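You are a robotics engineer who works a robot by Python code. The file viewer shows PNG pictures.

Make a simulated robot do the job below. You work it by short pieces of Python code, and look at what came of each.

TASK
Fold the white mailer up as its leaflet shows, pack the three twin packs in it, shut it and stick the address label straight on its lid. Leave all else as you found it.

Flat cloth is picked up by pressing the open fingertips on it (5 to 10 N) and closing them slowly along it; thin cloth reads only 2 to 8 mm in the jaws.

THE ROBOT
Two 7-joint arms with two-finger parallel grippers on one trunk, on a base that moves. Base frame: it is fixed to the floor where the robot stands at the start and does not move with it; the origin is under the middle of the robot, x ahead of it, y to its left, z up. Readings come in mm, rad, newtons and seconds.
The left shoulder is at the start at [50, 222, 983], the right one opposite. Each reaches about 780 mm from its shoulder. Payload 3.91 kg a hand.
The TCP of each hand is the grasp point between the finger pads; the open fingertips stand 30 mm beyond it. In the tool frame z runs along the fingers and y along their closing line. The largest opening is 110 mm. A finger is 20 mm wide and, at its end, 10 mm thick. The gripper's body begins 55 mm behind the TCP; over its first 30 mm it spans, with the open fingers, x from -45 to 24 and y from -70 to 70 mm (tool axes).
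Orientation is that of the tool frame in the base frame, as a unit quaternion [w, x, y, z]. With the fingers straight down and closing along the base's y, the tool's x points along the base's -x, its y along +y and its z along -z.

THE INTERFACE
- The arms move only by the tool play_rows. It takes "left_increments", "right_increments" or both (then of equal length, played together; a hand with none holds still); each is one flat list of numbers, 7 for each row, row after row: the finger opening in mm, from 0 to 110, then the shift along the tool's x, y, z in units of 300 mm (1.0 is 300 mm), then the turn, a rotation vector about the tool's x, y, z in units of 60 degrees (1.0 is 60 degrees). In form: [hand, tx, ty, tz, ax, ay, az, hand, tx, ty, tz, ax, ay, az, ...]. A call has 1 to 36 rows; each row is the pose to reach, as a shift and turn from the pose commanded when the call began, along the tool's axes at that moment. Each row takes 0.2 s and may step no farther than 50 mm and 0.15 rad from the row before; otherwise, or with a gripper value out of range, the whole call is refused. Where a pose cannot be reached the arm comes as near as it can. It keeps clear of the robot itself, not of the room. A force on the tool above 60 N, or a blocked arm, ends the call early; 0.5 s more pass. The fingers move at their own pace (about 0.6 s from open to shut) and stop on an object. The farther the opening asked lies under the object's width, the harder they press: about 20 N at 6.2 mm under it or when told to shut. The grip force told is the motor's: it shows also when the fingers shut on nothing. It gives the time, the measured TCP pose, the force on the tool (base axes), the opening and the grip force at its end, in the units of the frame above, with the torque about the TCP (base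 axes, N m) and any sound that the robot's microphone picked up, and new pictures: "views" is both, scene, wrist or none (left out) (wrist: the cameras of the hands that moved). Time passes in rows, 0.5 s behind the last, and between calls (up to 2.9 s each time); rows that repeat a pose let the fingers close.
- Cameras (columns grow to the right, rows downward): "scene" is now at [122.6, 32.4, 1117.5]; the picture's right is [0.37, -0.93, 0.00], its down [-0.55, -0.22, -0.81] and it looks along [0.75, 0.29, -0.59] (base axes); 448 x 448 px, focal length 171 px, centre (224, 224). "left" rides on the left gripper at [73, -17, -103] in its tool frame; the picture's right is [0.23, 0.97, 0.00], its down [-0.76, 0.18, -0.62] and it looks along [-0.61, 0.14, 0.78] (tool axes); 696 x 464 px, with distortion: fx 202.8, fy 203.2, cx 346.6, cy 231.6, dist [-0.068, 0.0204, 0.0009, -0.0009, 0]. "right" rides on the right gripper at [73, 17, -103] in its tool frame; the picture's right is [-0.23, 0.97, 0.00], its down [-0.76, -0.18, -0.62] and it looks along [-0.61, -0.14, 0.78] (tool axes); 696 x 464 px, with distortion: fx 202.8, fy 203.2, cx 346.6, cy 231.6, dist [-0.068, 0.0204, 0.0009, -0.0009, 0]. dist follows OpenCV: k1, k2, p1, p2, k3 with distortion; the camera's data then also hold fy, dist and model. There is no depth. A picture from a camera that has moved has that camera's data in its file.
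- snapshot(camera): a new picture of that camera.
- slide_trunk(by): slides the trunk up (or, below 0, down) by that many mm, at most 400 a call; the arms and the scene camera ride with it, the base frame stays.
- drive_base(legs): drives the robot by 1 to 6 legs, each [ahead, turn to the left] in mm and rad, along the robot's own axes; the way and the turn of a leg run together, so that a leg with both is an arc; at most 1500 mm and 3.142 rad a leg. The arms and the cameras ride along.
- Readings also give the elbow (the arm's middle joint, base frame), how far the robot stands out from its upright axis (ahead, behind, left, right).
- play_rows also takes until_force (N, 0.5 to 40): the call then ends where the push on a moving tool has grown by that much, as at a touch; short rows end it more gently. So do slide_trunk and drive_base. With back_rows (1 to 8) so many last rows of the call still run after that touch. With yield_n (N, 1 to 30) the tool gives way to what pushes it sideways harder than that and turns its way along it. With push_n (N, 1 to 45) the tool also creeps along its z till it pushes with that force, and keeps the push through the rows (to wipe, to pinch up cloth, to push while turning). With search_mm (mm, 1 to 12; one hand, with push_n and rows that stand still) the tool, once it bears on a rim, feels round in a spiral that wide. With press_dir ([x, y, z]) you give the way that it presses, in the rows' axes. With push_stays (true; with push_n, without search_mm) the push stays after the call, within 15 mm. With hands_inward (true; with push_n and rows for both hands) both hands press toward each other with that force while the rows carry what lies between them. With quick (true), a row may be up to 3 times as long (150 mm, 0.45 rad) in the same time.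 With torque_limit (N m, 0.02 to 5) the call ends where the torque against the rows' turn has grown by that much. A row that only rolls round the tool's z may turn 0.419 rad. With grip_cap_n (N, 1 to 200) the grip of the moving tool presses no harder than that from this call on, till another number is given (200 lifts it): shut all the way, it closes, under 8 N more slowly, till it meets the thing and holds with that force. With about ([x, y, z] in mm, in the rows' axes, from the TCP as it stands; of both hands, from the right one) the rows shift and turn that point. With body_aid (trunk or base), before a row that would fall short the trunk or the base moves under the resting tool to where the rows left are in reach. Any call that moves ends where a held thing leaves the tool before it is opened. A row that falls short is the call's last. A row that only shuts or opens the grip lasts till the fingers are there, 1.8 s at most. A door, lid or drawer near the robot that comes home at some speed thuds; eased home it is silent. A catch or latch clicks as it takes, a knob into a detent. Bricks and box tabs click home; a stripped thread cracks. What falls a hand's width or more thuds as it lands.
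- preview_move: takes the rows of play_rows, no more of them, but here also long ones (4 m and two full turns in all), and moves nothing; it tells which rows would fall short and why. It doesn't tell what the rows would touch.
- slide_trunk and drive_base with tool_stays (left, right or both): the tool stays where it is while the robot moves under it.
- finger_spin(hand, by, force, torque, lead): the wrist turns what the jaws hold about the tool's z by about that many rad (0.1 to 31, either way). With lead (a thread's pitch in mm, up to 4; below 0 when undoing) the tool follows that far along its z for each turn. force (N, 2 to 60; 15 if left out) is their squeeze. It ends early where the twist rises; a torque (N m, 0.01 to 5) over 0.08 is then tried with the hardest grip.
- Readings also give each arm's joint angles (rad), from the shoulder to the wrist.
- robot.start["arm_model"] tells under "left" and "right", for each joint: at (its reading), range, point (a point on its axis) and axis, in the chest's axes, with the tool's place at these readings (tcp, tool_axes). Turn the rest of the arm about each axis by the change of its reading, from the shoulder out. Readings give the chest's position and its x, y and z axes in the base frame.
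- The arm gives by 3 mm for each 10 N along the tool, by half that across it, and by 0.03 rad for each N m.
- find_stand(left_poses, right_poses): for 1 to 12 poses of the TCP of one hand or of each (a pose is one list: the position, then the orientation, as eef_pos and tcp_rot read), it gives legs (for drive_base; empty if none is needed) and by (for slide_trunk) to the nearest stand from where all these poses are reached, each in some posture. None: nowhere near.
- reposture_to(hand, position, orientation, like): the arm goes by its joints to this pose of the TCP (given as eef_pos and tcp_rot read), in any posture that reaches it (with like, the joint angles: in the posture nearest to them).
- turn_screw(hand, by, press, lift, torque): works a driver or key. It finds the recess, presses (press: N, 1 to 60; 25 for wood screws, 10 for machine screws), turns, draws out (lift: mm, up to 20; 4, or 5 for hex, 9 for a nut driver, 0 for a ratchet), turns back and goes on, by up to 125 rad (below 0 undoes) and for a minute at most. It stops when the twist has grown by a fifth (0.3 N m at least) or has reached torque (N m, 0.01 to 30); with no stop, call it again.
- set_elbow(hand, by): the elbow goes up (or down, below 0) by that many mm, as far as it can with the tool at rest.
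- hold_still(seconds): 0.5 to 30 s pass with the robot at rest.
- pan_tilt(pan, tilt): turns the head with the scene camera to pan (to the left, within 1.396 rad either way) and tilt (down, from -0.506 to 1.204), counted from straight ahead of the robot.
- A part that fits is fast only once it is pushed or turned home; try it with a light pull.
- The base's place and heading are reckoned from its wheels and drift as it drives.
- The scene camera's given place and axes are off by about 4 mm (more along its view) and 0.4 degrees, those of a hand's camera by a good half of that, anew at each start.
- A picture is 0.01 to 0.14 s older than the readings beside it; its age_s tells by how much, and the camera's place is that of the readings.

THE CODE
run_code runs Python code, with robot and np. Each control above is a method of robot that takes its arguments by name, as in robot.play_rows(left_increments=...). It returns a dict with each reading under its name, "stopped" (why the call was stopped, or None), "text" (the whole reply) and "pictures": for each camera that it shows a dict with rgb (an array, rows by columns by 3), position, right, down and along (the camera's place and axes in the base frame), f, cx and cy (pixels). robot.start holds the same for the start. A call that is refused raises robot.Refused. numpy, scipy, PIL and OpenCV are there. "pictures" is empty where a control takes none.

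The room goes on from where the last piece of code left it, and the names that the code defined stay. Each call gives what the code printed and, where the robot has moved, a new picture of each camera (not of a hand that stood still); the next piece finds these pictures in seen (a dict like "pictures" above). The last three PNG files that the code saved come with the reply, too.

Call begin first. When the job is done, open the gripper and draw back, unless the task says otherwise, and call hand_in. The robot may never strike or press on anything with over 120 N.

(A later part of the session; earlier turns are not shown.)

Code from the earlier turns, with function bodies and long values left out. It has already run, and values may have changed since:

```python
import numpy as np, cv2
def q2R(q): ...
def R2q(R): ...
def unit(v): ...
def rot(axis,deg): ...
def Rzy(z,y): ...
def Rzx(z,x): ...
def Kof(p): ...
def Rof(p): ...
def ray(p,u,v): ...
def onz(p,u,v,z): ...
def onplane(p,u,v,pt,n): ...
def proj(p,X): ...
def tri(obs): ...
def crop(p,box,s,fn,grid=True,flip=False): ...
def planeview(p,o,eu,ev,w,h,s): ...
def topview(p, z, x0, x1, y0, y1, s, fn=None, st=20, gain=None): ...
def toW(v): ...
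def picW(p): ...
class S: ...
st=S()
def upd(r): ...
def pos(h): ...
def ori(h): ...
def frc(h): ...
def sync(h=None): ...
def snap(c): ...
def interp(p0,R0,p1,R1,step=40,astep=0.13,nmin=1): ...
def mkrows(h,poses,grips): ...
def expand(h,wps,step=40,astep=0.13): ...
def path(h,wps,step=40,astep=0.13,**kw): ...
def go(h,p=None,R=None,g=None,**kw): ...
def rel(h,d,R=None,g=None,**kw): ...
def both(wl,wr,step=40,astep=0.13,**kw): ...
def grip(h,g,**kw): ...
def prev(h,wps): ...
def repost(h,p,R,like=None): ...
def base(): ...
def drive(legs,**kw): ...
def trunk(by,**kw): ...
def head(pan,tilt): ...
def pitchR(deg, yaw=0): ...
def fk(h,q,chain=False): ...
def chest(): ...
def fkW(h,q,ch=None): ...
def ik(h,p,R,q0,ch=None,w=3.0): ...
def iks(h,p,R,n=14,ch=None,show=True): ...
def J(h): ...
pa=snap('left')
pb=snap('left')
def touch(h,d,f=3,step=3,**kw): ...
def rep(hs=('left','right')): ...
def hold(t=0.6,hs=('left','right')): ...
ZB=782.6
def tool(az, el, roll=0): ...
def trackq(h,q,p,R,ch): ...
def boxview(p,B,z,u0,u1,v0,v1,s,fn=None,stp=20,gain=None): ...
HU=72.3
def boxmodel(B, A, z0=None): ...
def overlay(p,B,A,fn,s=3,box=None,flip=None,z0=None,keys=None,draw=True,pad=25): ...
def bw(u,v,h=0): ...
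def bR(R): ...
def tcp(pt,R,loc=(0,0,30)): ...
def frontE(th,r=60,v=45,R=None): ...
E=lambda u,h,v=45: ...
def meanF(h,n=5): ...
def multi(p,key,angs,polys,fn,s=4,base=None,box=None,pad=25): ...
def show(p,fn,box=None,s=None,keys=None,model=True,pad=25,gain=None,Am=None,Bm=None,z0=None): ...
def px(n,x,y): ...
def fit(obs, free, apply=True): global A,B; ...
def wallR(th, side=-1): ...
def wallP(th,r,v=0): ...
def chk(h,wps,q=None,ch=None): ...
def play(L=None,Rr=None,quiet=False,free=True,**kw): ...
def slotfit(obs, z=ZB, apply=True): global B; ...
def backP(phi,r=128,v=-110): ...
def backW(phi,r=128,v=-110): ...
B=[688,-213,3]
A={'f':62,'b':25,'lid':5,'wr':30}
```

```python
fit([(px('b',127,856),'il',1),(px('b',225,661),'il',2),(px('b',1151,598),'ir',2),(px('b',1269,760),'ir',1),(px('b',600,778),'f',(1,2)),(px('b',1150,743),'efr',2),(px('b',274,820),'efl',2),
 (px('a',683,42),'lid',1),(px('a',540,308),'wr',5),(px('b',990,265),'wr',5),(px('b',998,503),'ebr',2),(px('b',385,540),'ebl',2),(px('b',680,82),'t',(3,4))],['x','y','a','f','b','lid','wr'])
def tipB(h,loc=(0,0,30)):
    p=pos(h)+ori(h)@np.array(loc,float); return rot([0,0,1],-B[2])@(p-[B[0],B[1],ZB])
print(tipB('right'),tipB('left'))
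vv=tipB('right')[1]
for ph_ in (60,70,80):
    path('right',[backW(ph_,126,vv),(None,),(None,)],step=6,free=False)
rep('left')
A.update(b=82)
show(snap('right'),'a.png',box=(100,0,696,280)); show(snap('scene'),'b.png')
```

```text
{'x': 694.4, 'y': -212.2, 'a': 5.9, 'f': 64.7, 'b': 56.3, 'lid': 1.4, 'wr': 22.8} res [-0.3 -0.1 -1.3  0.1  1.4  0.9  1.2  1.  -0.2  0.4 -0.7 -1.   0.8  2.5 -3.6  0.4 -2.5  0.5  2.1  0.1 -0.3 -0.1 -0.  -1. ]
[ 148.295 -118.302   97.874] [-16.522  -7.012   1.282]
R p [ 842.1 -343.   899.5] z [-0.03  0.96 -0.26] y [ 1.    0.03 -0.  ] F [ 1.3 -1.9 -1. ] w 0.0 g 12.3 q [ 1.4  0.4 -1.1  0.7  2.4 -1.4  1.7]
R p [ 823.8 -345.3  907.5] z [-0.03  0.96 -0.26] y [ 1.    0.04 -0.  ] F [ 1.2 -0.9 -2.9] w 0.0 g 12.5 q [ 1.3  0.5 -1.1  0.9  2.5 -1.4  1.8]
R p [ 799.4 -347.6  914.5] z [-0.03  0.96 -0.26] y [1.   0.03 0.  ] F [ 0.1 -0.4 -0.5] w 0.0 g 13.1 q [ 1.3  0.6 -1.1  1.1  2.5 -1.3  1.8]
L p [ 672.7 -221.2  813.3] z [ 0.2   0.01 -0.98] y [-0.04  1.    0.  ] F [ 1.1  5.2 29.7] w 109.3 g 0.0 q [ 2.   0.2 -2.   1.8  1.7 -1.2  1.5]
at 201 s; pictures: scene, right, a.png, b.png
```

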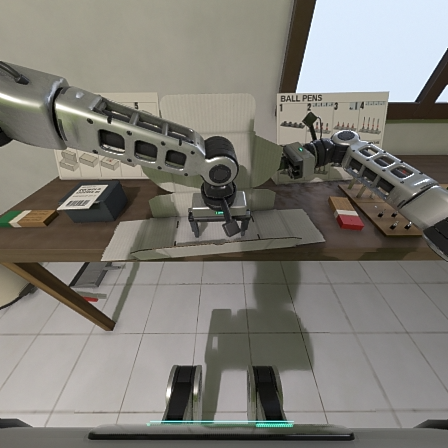

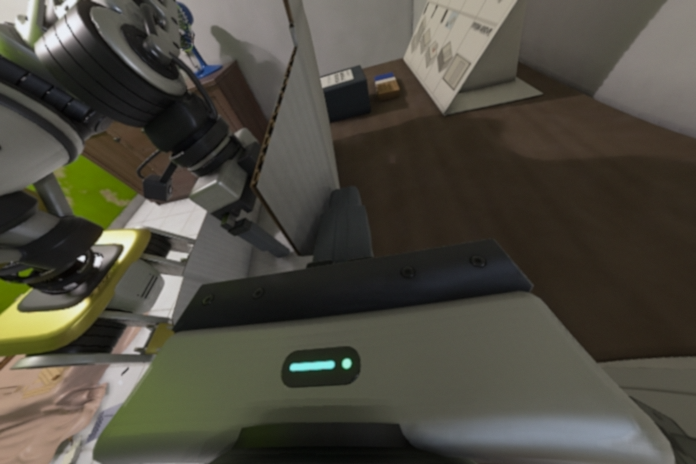

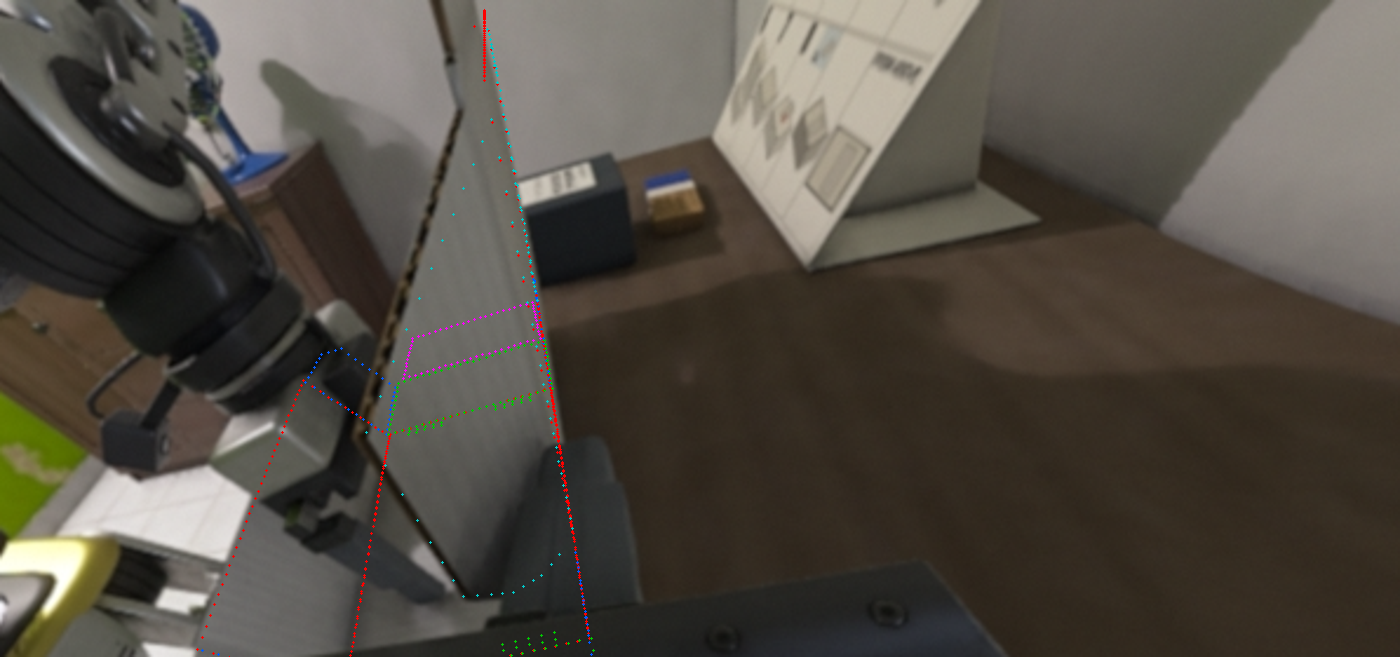

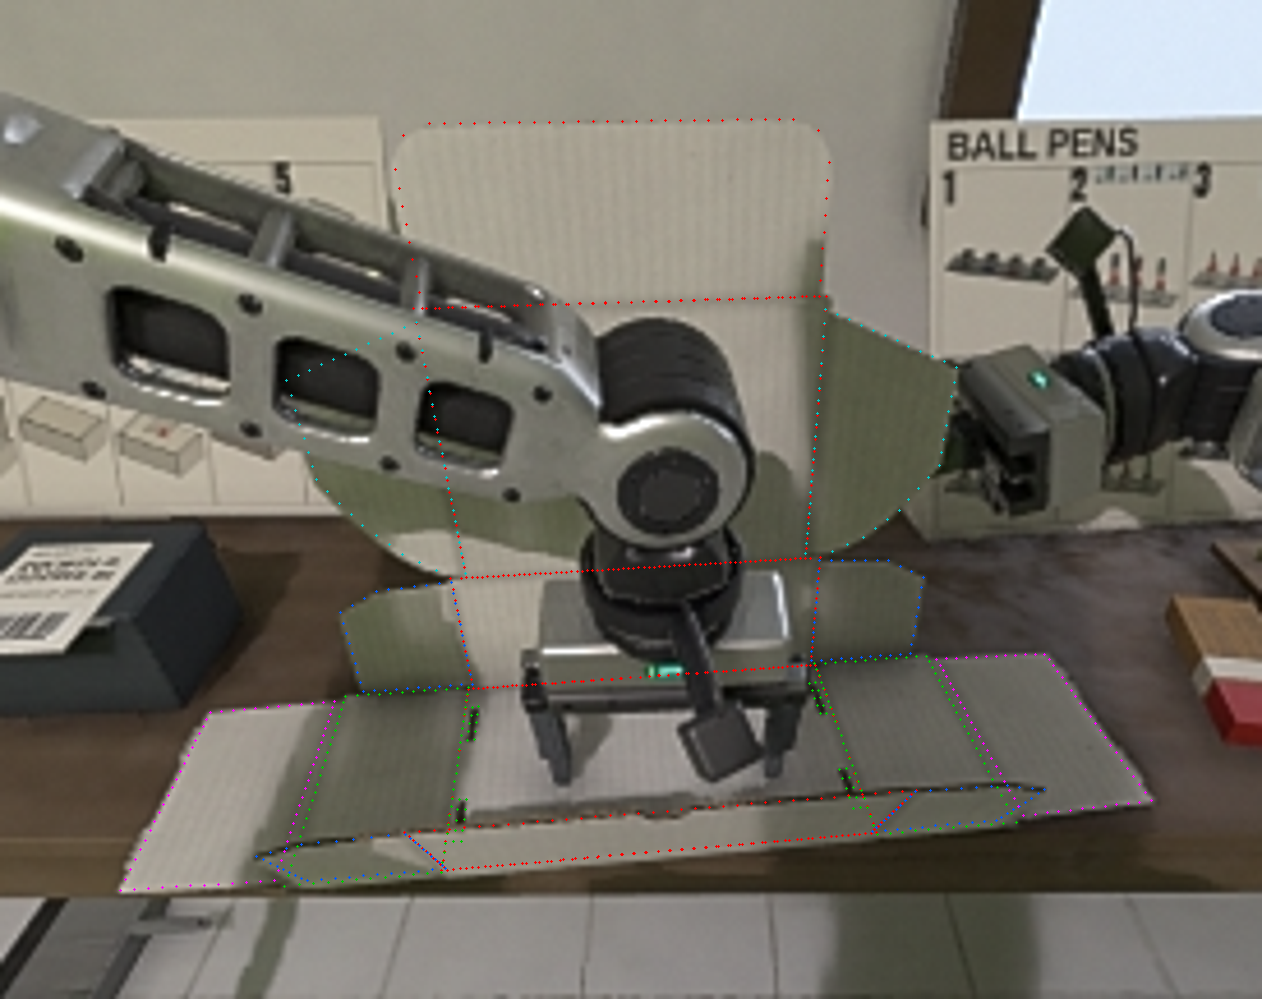

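```python
path('right',[backW(88,126,vv),backW(95,126,vv),(None,),(None,)],step=6,free=False)
path('right',[backW(80,126,vv),backW(65,126,vv),backW(48,126,vv)],step=10)
rel('left',[0,0,14],step=4); sync('left'); rel('left',[-10,0,110])
A.update(b=58)
show(snap('right'),'a.png',box=(100,0,696,280)); show(snap('scene'),'b.png')
Rh=bR(tool(-90,35,180))
chk('left',[([650,-120,960],tool(45,80)),([650,-100,950],tool(90,90)),(tcp(bw(-5,150,60),Rh),Rh),(tcp(bw(-5,138,0),Rh,(-10,0,30)),Rh)])
```

```text
R p [ 768.5 -351.1  915.3] z [-0.03  0.96 -0.26] y [1.   0.03 0.  ] F [ 1.5  0.7 -0.6] w 0.0 g 12.9 q [ 1.3  0.8 -1.1  1.3  2.5 -1.2  1.9]
R p [ 862.2 -341.4  881.7] z [-0.04  0.96 -0.26] y [ 1.    0.04 -0.  ] F [ 0.  -0.3  1. ] w 0.0 g 12.5 q [ 1.4  0.2 -1.1  0.3  2.4 -1.6  1.5]
L p [ 672.2 -223.6  813.7] z [ 0.19  0.01 -0.98] y [-0.03  1.    0.  ] F [2.3 0.7 4.1] w 110.0 g 0.2 q [ 2.   0.2 -2.   1.8  1.8 -1.2  1.5]
L p [ 659.4 -223.2  923.7] z [ 0.18  0.   -0.98] y [-0.02  1.   -0.  ] F [ 0.9 -0.4 -0.6] w 109.6 g 0.0 q [ 2.2  0.3 -1.8  1.7  2.  -1.4  1.4]
   [ 650. -120.  960.] [ 2.2  0.5 -1.8  1.8  2.  -1.7  2. ] err 0.0 m 0.34 elb [ 516.  123. 1132.] wr [ 627. -143. 1147.]
   [ 650. -100.  950.] [ 2.2  0.6 -1.8  1.8  2.1 -1.6  2.7] err 0.0 m 0.33 elb [ 504.  148. 1125.] wr [ 650. -100. 1140.]
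   [671. -39. 860.] [ 0.9  1.1 -0.8  1.9  2.1 -1.2  2.2] err 0.0 m 0.37 elb [411. 256. 905.] wr [655. 116. 969.]
   [673. -57. 808.] [ 0.7  1.  -0.7  1.9  2.  -1.1  2.2] err 0.0 m 0.66 elb [412. 243. 871.] wr [657.  98. 917.]
at 210 s; pictures: scene, right, left, a.png, b.png
```

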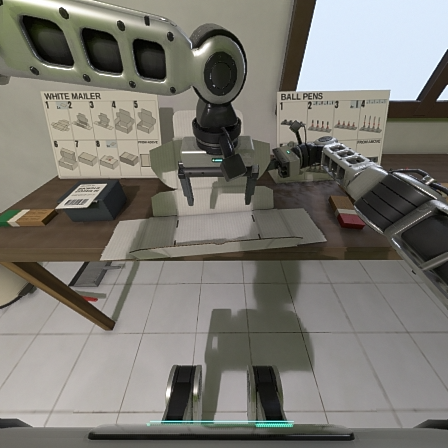

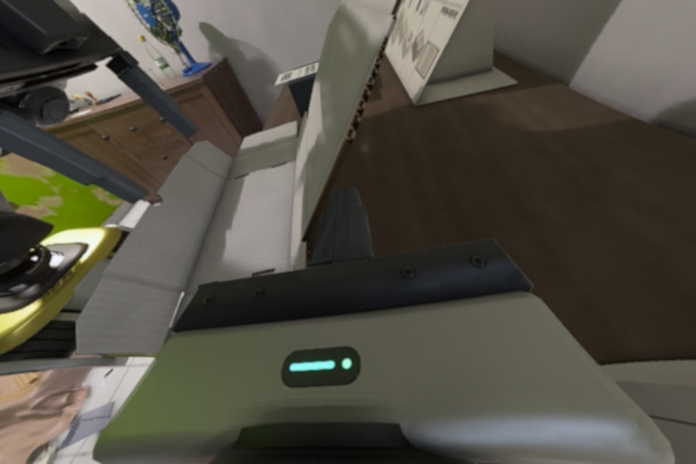

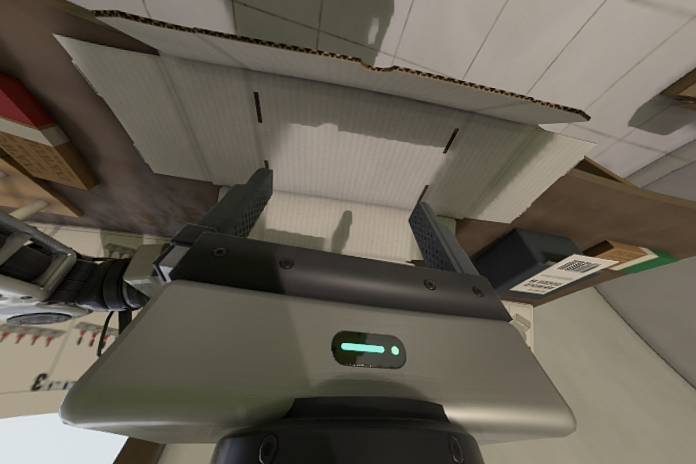

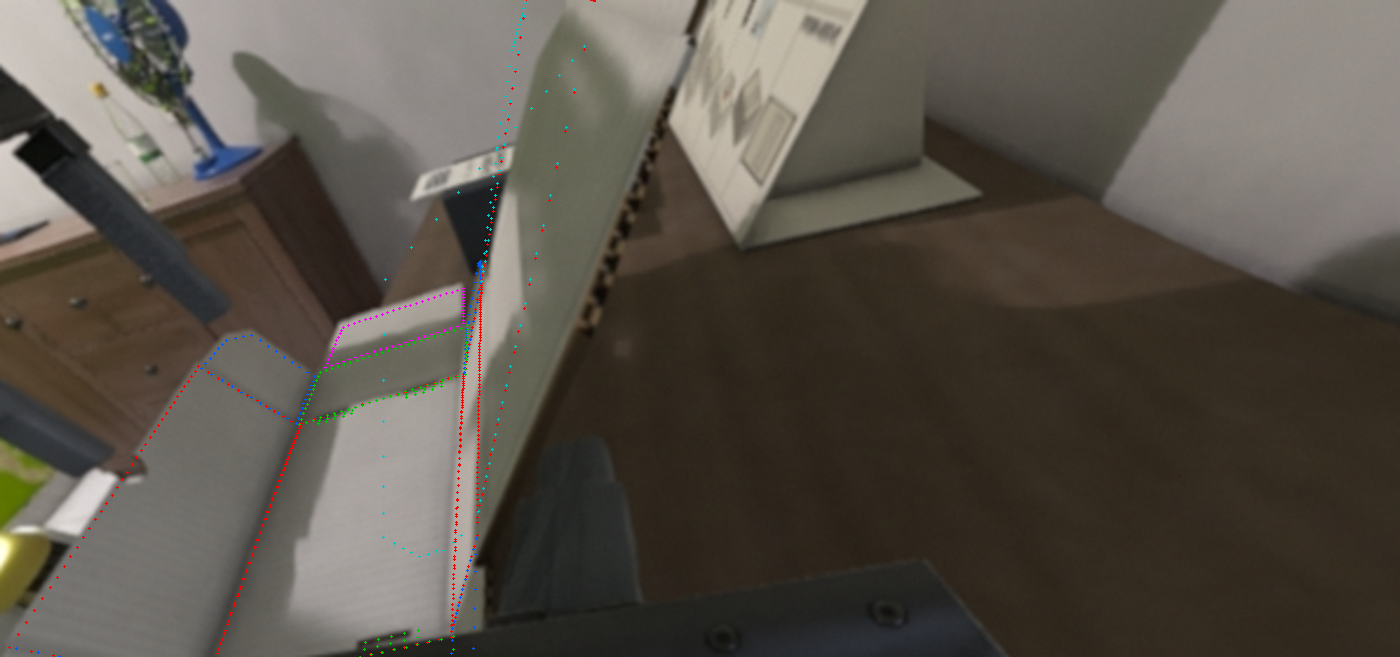

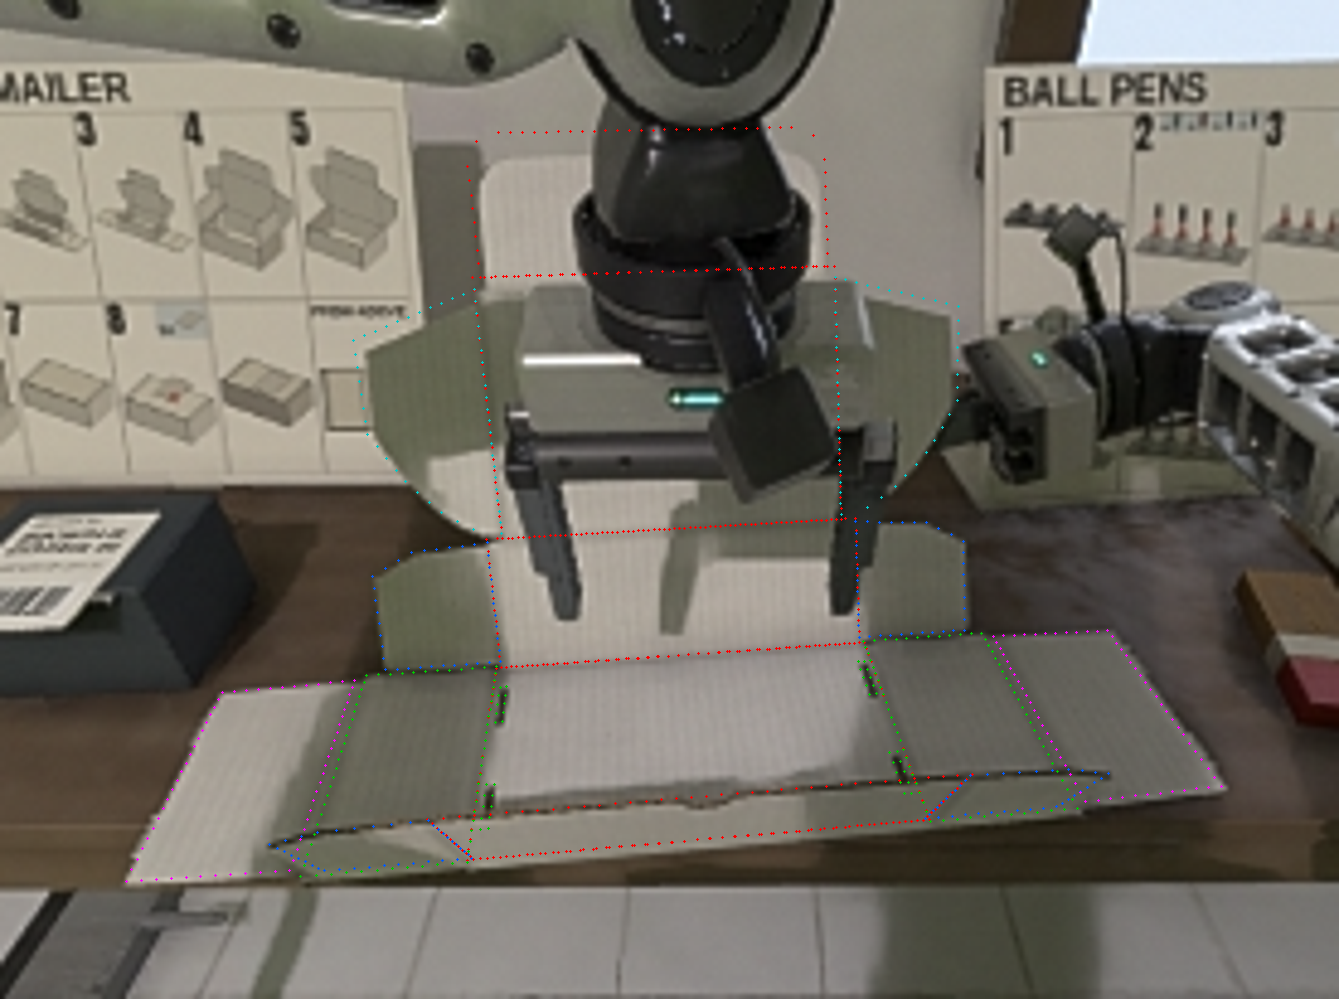

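```python
show(pa,'a.png',box=(470,80,696,280),model=False); show(pb,'b.png',box=(430,100,690,300),model=False); show(st.pics['scene'],'c.png',box=(0,160,150,240),model=False,s=9)
```

```text
at 210 s; pictures: a.png, b.png, c.png
```

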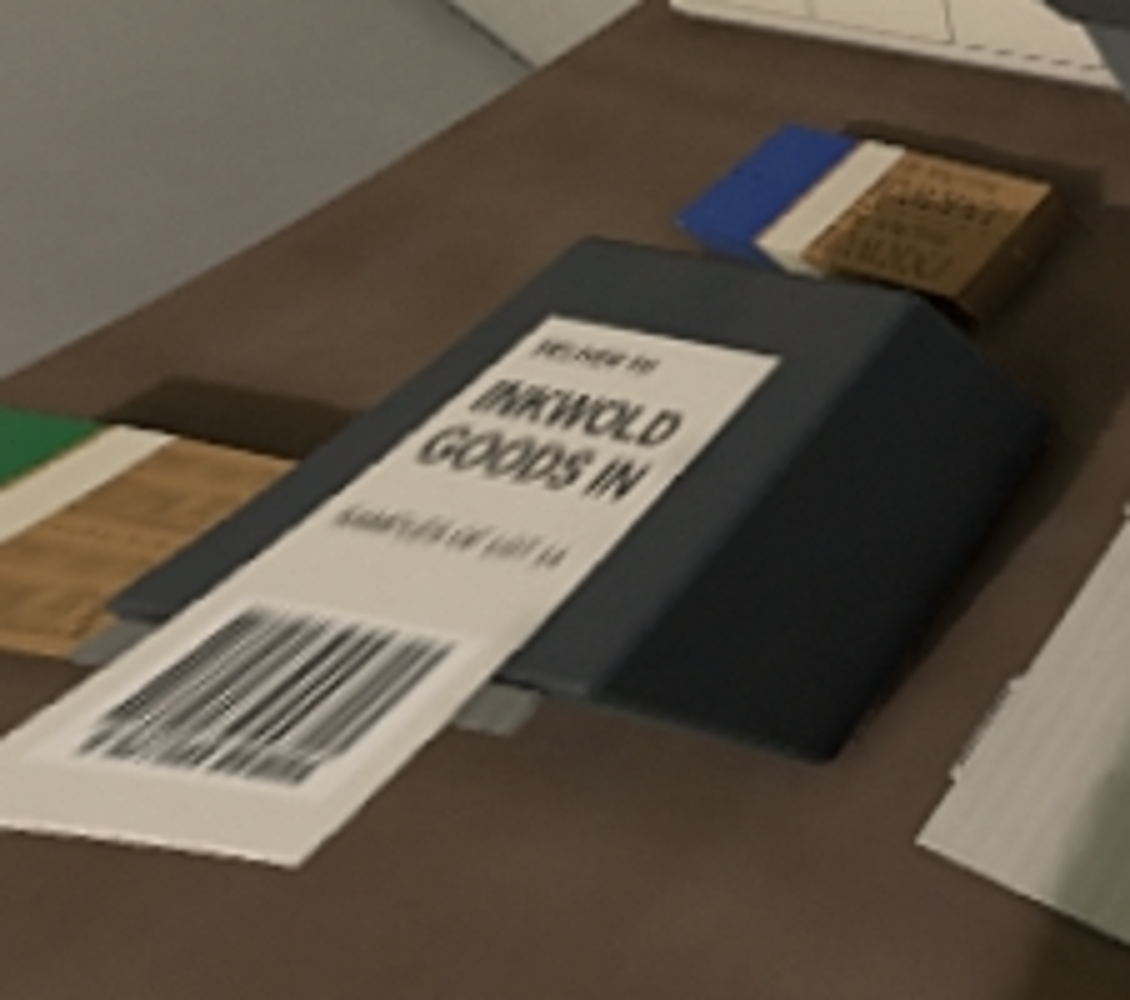

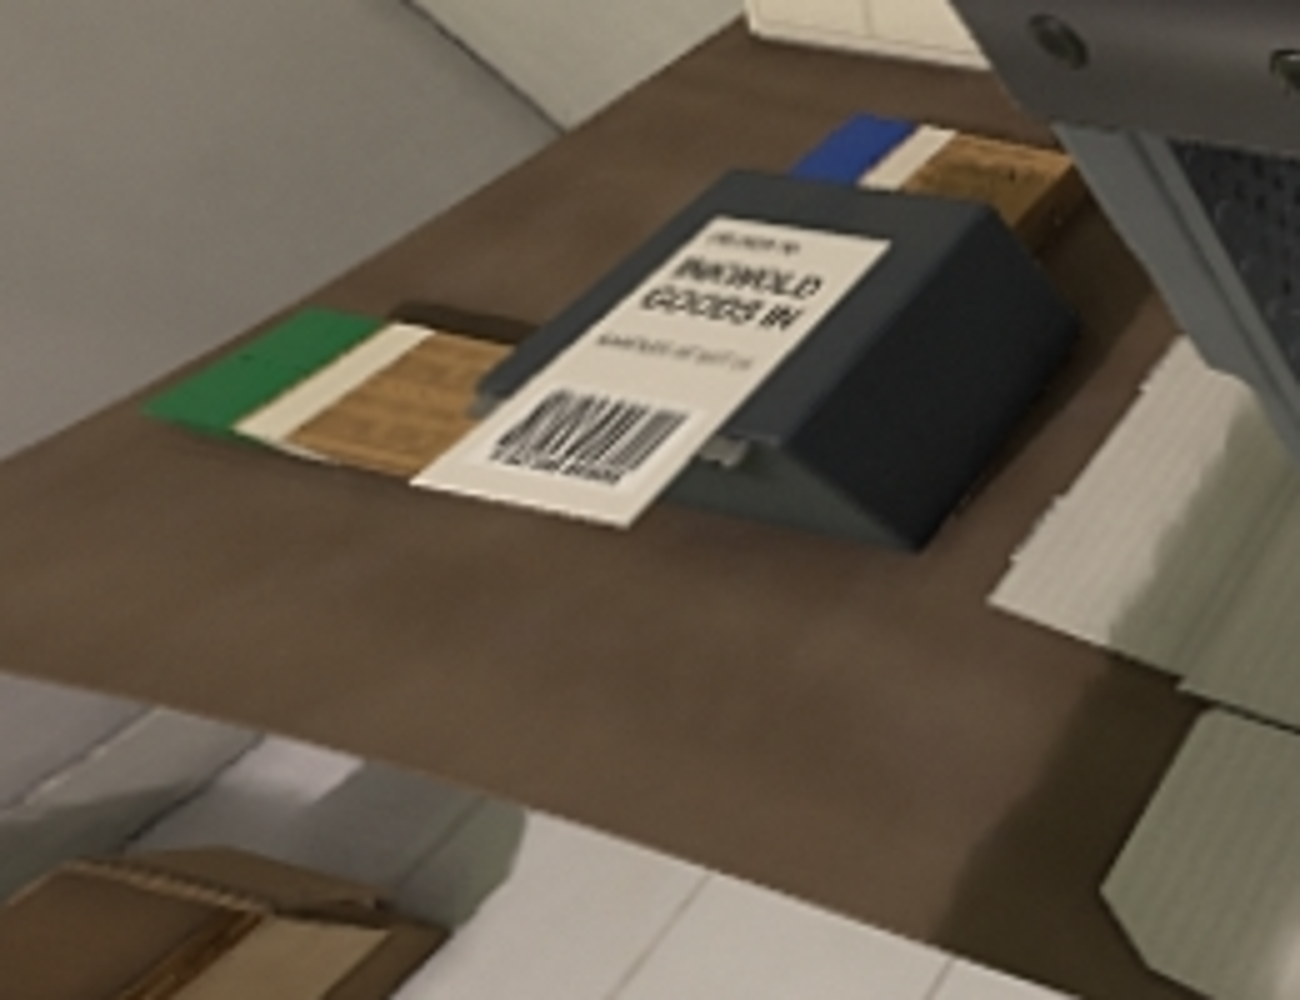

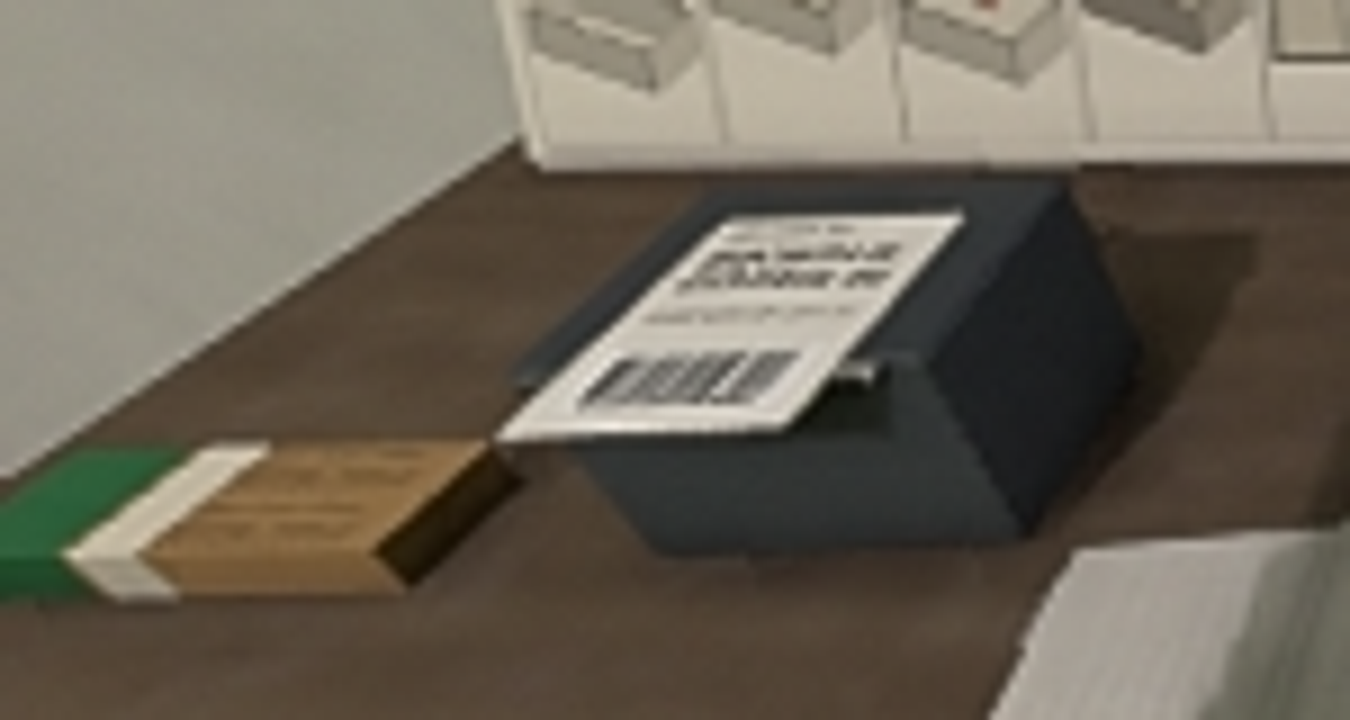

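```python
LAB={}
LAB['fr']=tri([px('a',300,866),px('b',628,527),px('c',785,431)]); LAB['fl']=tri([px('b',412,483),px('c',497,441)])
LAB['br']=tri([px('a',780,356),px('b',890,240),px('c',963,213)]); LAB['bl']=tri([px('a',551,317),px('b',716,217),px('c',730,216)])
print(LAB); print('disp',tri([px('a',830,762),px('b',920,550),px('c',1030,537)]),tri([px('a',592,695),px('b',785,440),px('c',925,357)]))
Rh=bR(tool(-90,41,180))
path('left',[([650,-120,960],tool(45,80),36),([650,-90,950],tool(90,90)),(tcp(bw(-5,140,80),Rh),Rh),(tcp(bw(-5,140,12),Rh,(-10,0,30)),Rh)])
show(snap('left'),'a.png',box=(0,0,696,280)); show(snap('scene'),'b.png')
```

```text
{'fr': (array([703.801, 103.448, 849.409]), [1.1, 1.3, 0.3]), 'fl': (array([699.937, 178.331, 849.098]), [0.7, 0.7]), 'br': (array([817.145, 109.675, 851.11 ]), [0.4, 1.5, 1.1]), 'bl': (array([811.044, 180.054, 853.342]), [0.6, 1.8, 1.5])}
disp (array([738.321,  82.606, 780.23 ]), [0.4, 1.1, 0.8]) (array([738.864,  82.645, 848.945]), [0.4, 1.4, 1.1])
L p [668.9 -56.6 819. ] z [ 0.07 -0.75 -0.66] y [-1.   -0.1   0.01] F [0.3 0.2 0.3] w 36.1 g 0.0 q [ 1.9  1.1 -2.1  1.9  2.4 -0.8  2. ]
at 215 s; pictures: scene, left, a.png, b.png
```

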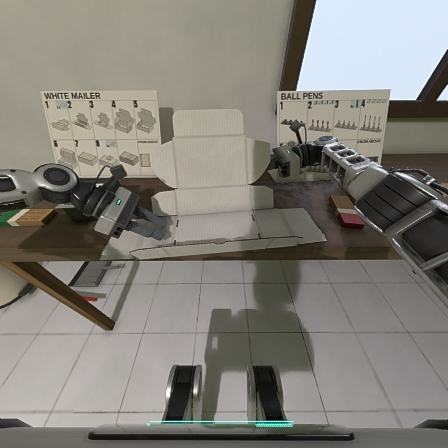

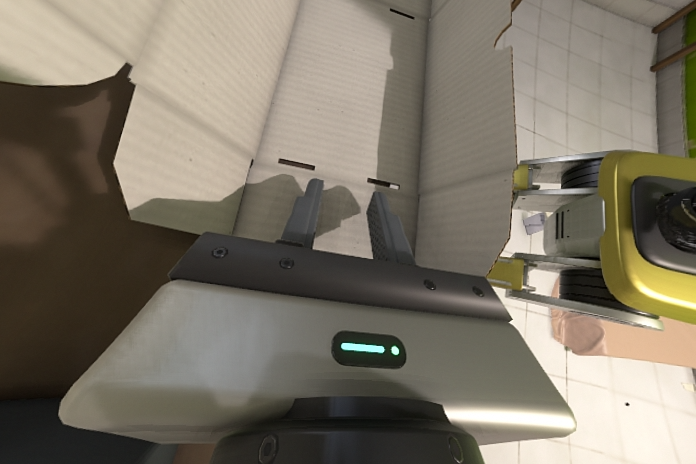

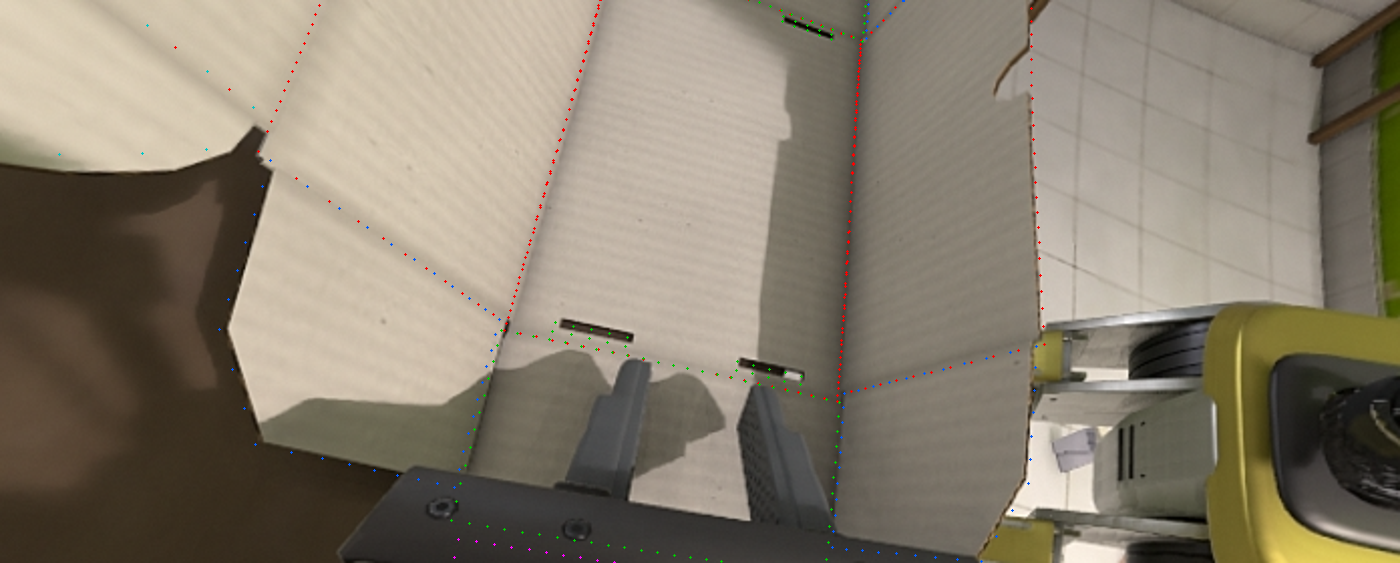

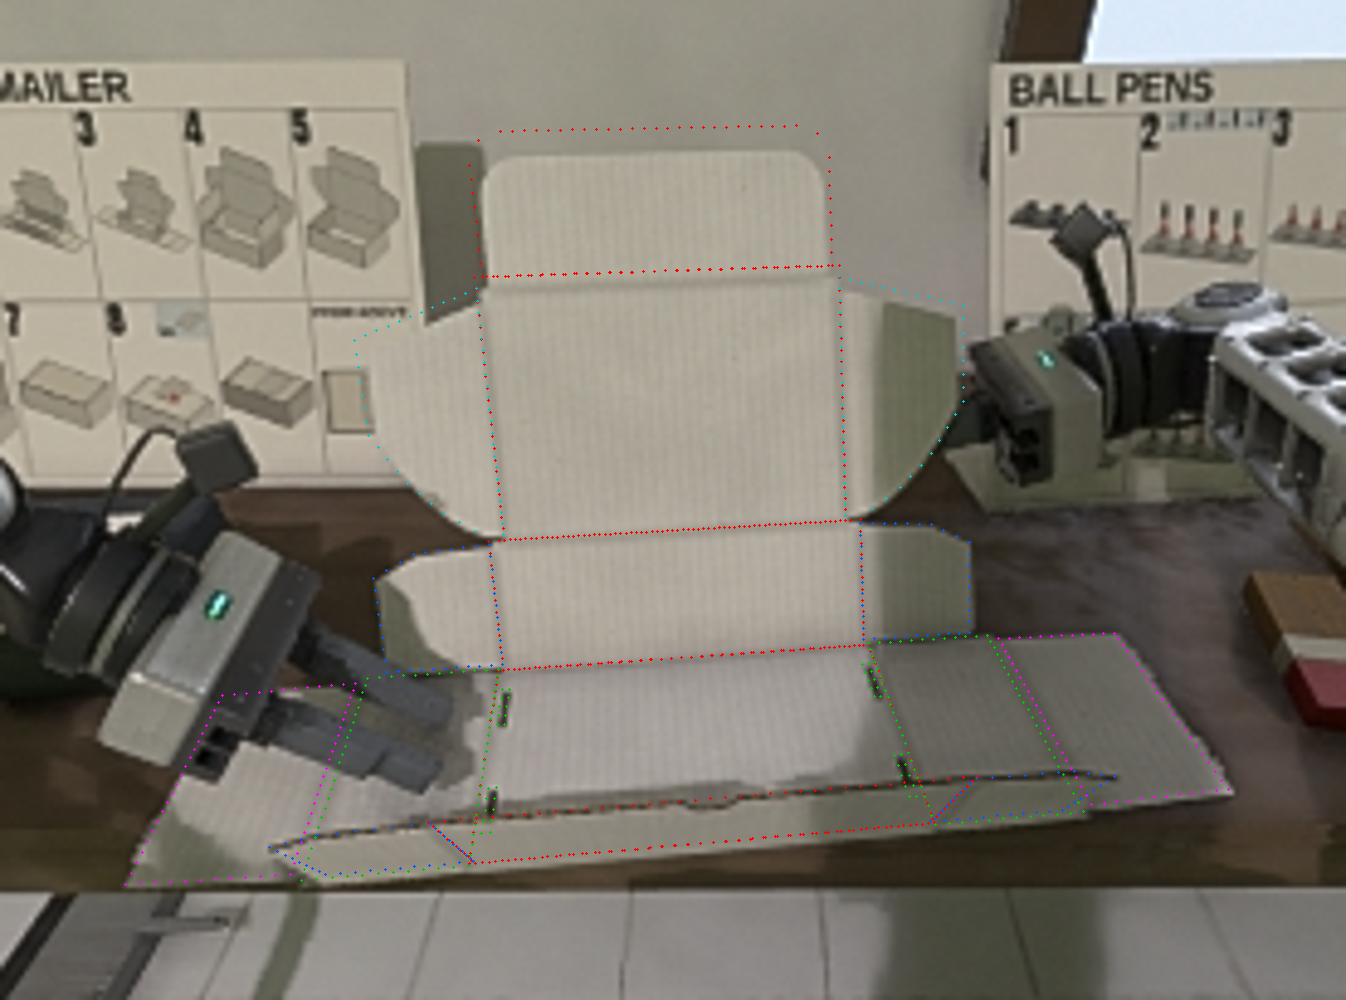

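```python
path('left',[(tcp(bw(-5,140,-9),Rh,(-10,0,30)),Rh),(None,)],step=4,free=False)
vv=-116
path('right',[backW(p_,126,vv) for p_ in (55,65,80,95)],step=8,free=False)
path('right',[backW(p_,126,vv) for p_ in (105,115)]+[(None,),(None,)],step=6,free=False)
rep('left')
A.update(b=118,wr=20)
show(snap('left'),'a.png',box=(0,0,696,280)); show(snap('scene'),'b.png')
```

```text
L p [673.8 -55.7 809.2] z [ 0.08 -0.76 -0.64] y [-0.99 -0.1  -0.  ] F [-1.4  0.  19.9] w 36.3 g 0.0 q [ 1.8  1.1 -2.1  1.9  2.5 -0.8  1.9]
R p [ 771.  -351.7  914.4] z [-0.03  0.97 -0.26] y [ 1.    0.03 -0.  ] F [ 2.7 -1.5  0.7] w 0.0 g 12.5 q [ 1.2  0.7 -1.   1.3  2.4 -1.2  1.9]
R p [ 729.6 -355.9  903.4] z [-0.03  0.97 -0.26] y [ 1.    0.03 -0.  ] F [ 1.8 -0.5  0.3] w 0.0 g 12.4 q [ 1.1  0.9 -1.   1.5  2.5 -1.2  1.9]
L p [674.  -55.5 809.1] z [ 0.08 -0.76 -0.64] y [-0.99 -0.1  -0.  ] F [-0.1 -0.5 18.8] w 36.3 g 0.1 q [ 1.8  1.1 -2.1  1.9  2.5 -0.8  1.9]
at 222 s; pictures: scene, right, left, a.png, b.png
```

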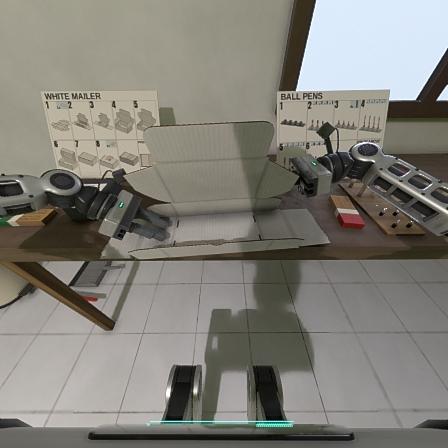

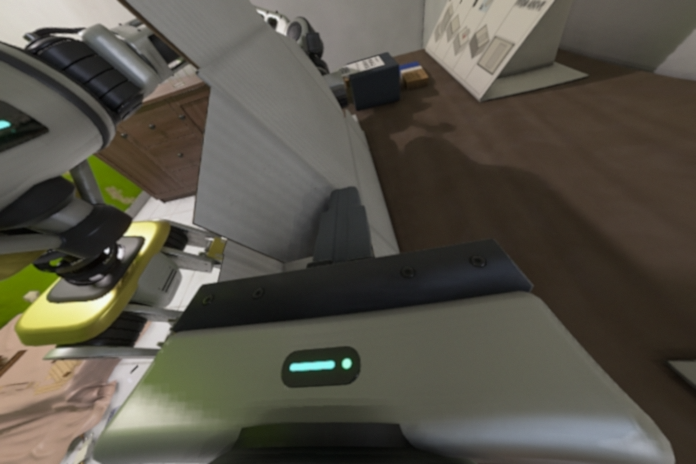

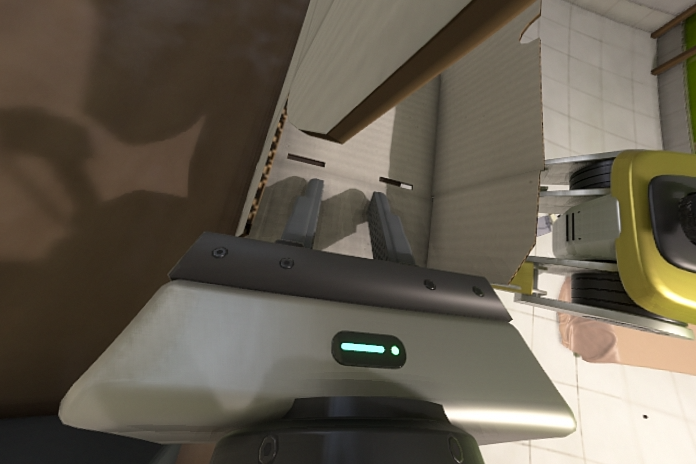

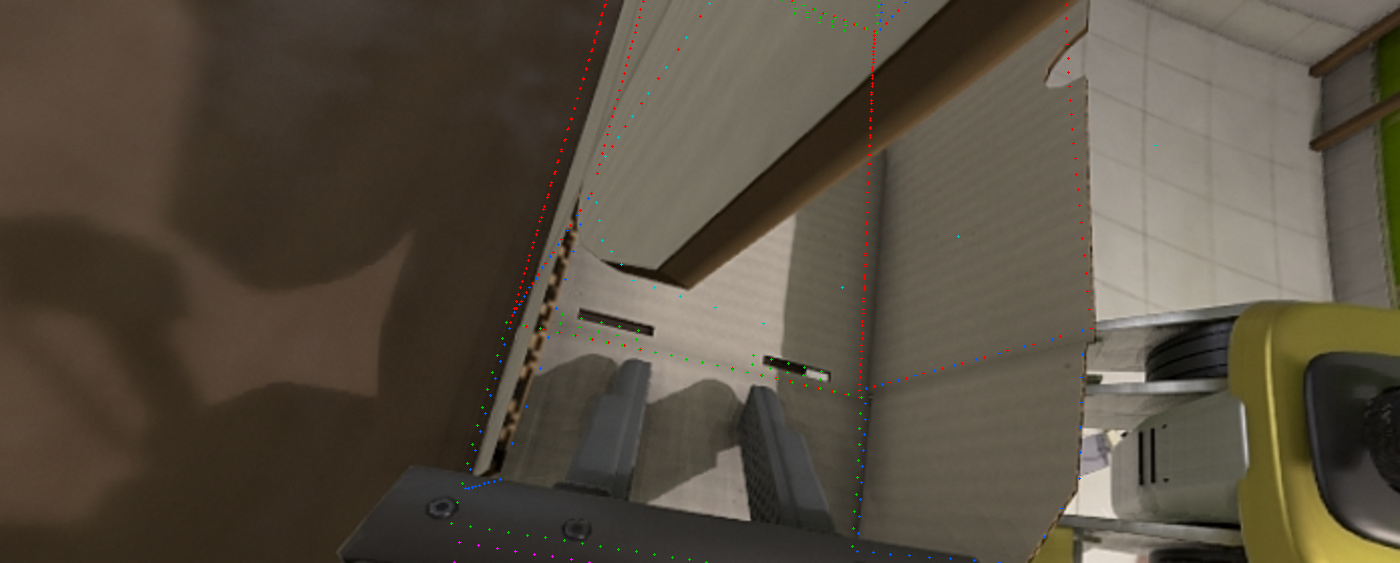

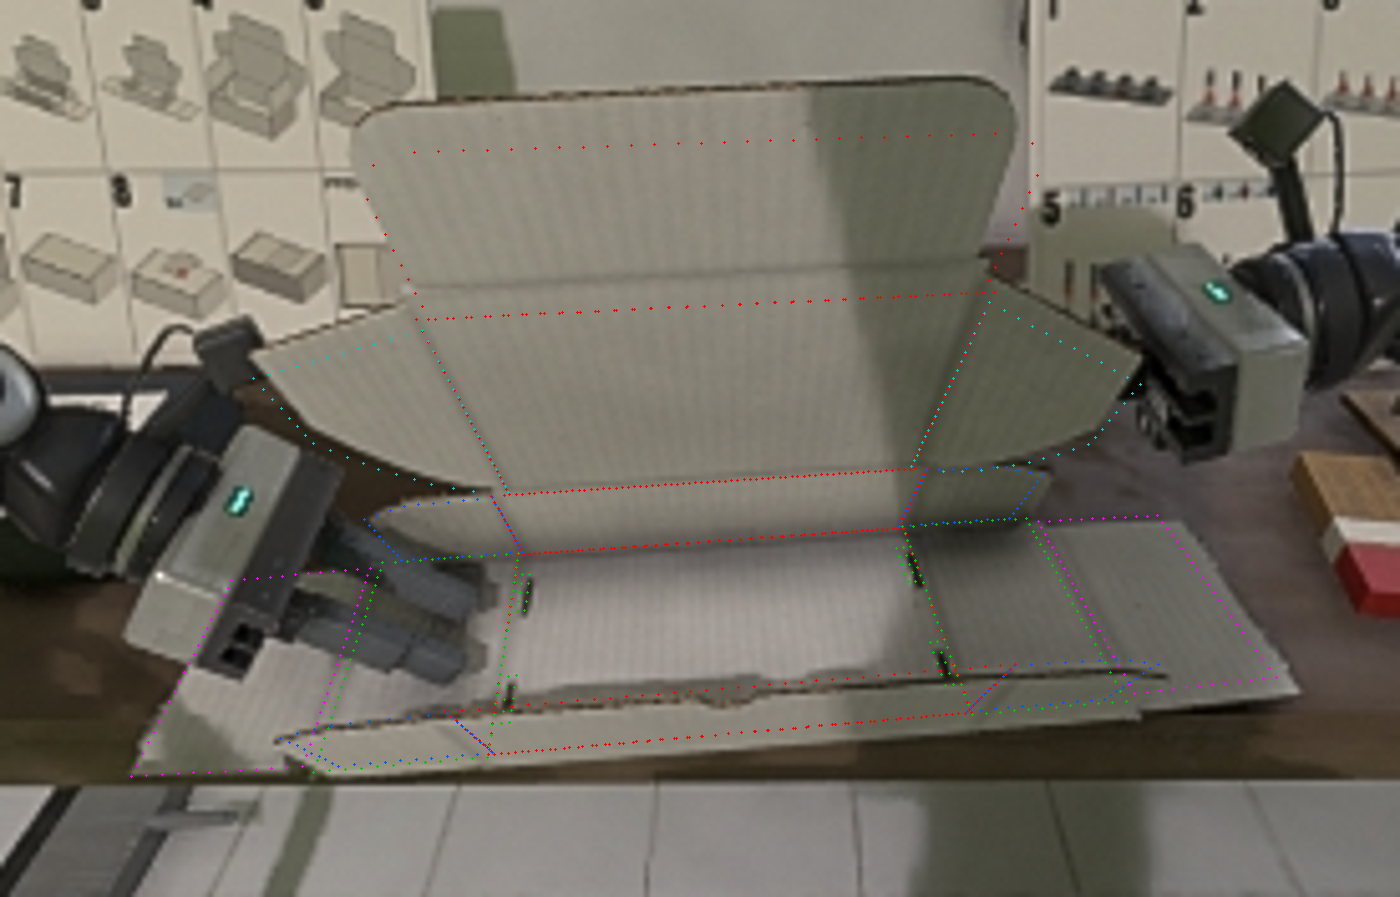

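```python
path('right',[backW(p_,126,vv) for p_ in (105,90,75,62)]+[(None,),(None,)],step=10)
B=[691.5,-212.5,5.2]; A.update(b=78,wr=3,lid=0)
show(snap('left'),'a.png',box=(0,0,696,280)); show(snap('scene'),'b.png'); show(snap('right'),'c.png',box=(100,0,696,280))
```

```text
R p [ 838.  -342.8  898.6] z [-0.03  0.97 -0.26] y [ 1.    0.03 -0.  ] F [-0.   0.2  0.1] w 0.0 g 12.7 q [ 1.3  0.4 -1.   0.8  2.4 -1.4  1.7]
at 225 s; pictures: scene, right, a.png, b.png, c.png
```

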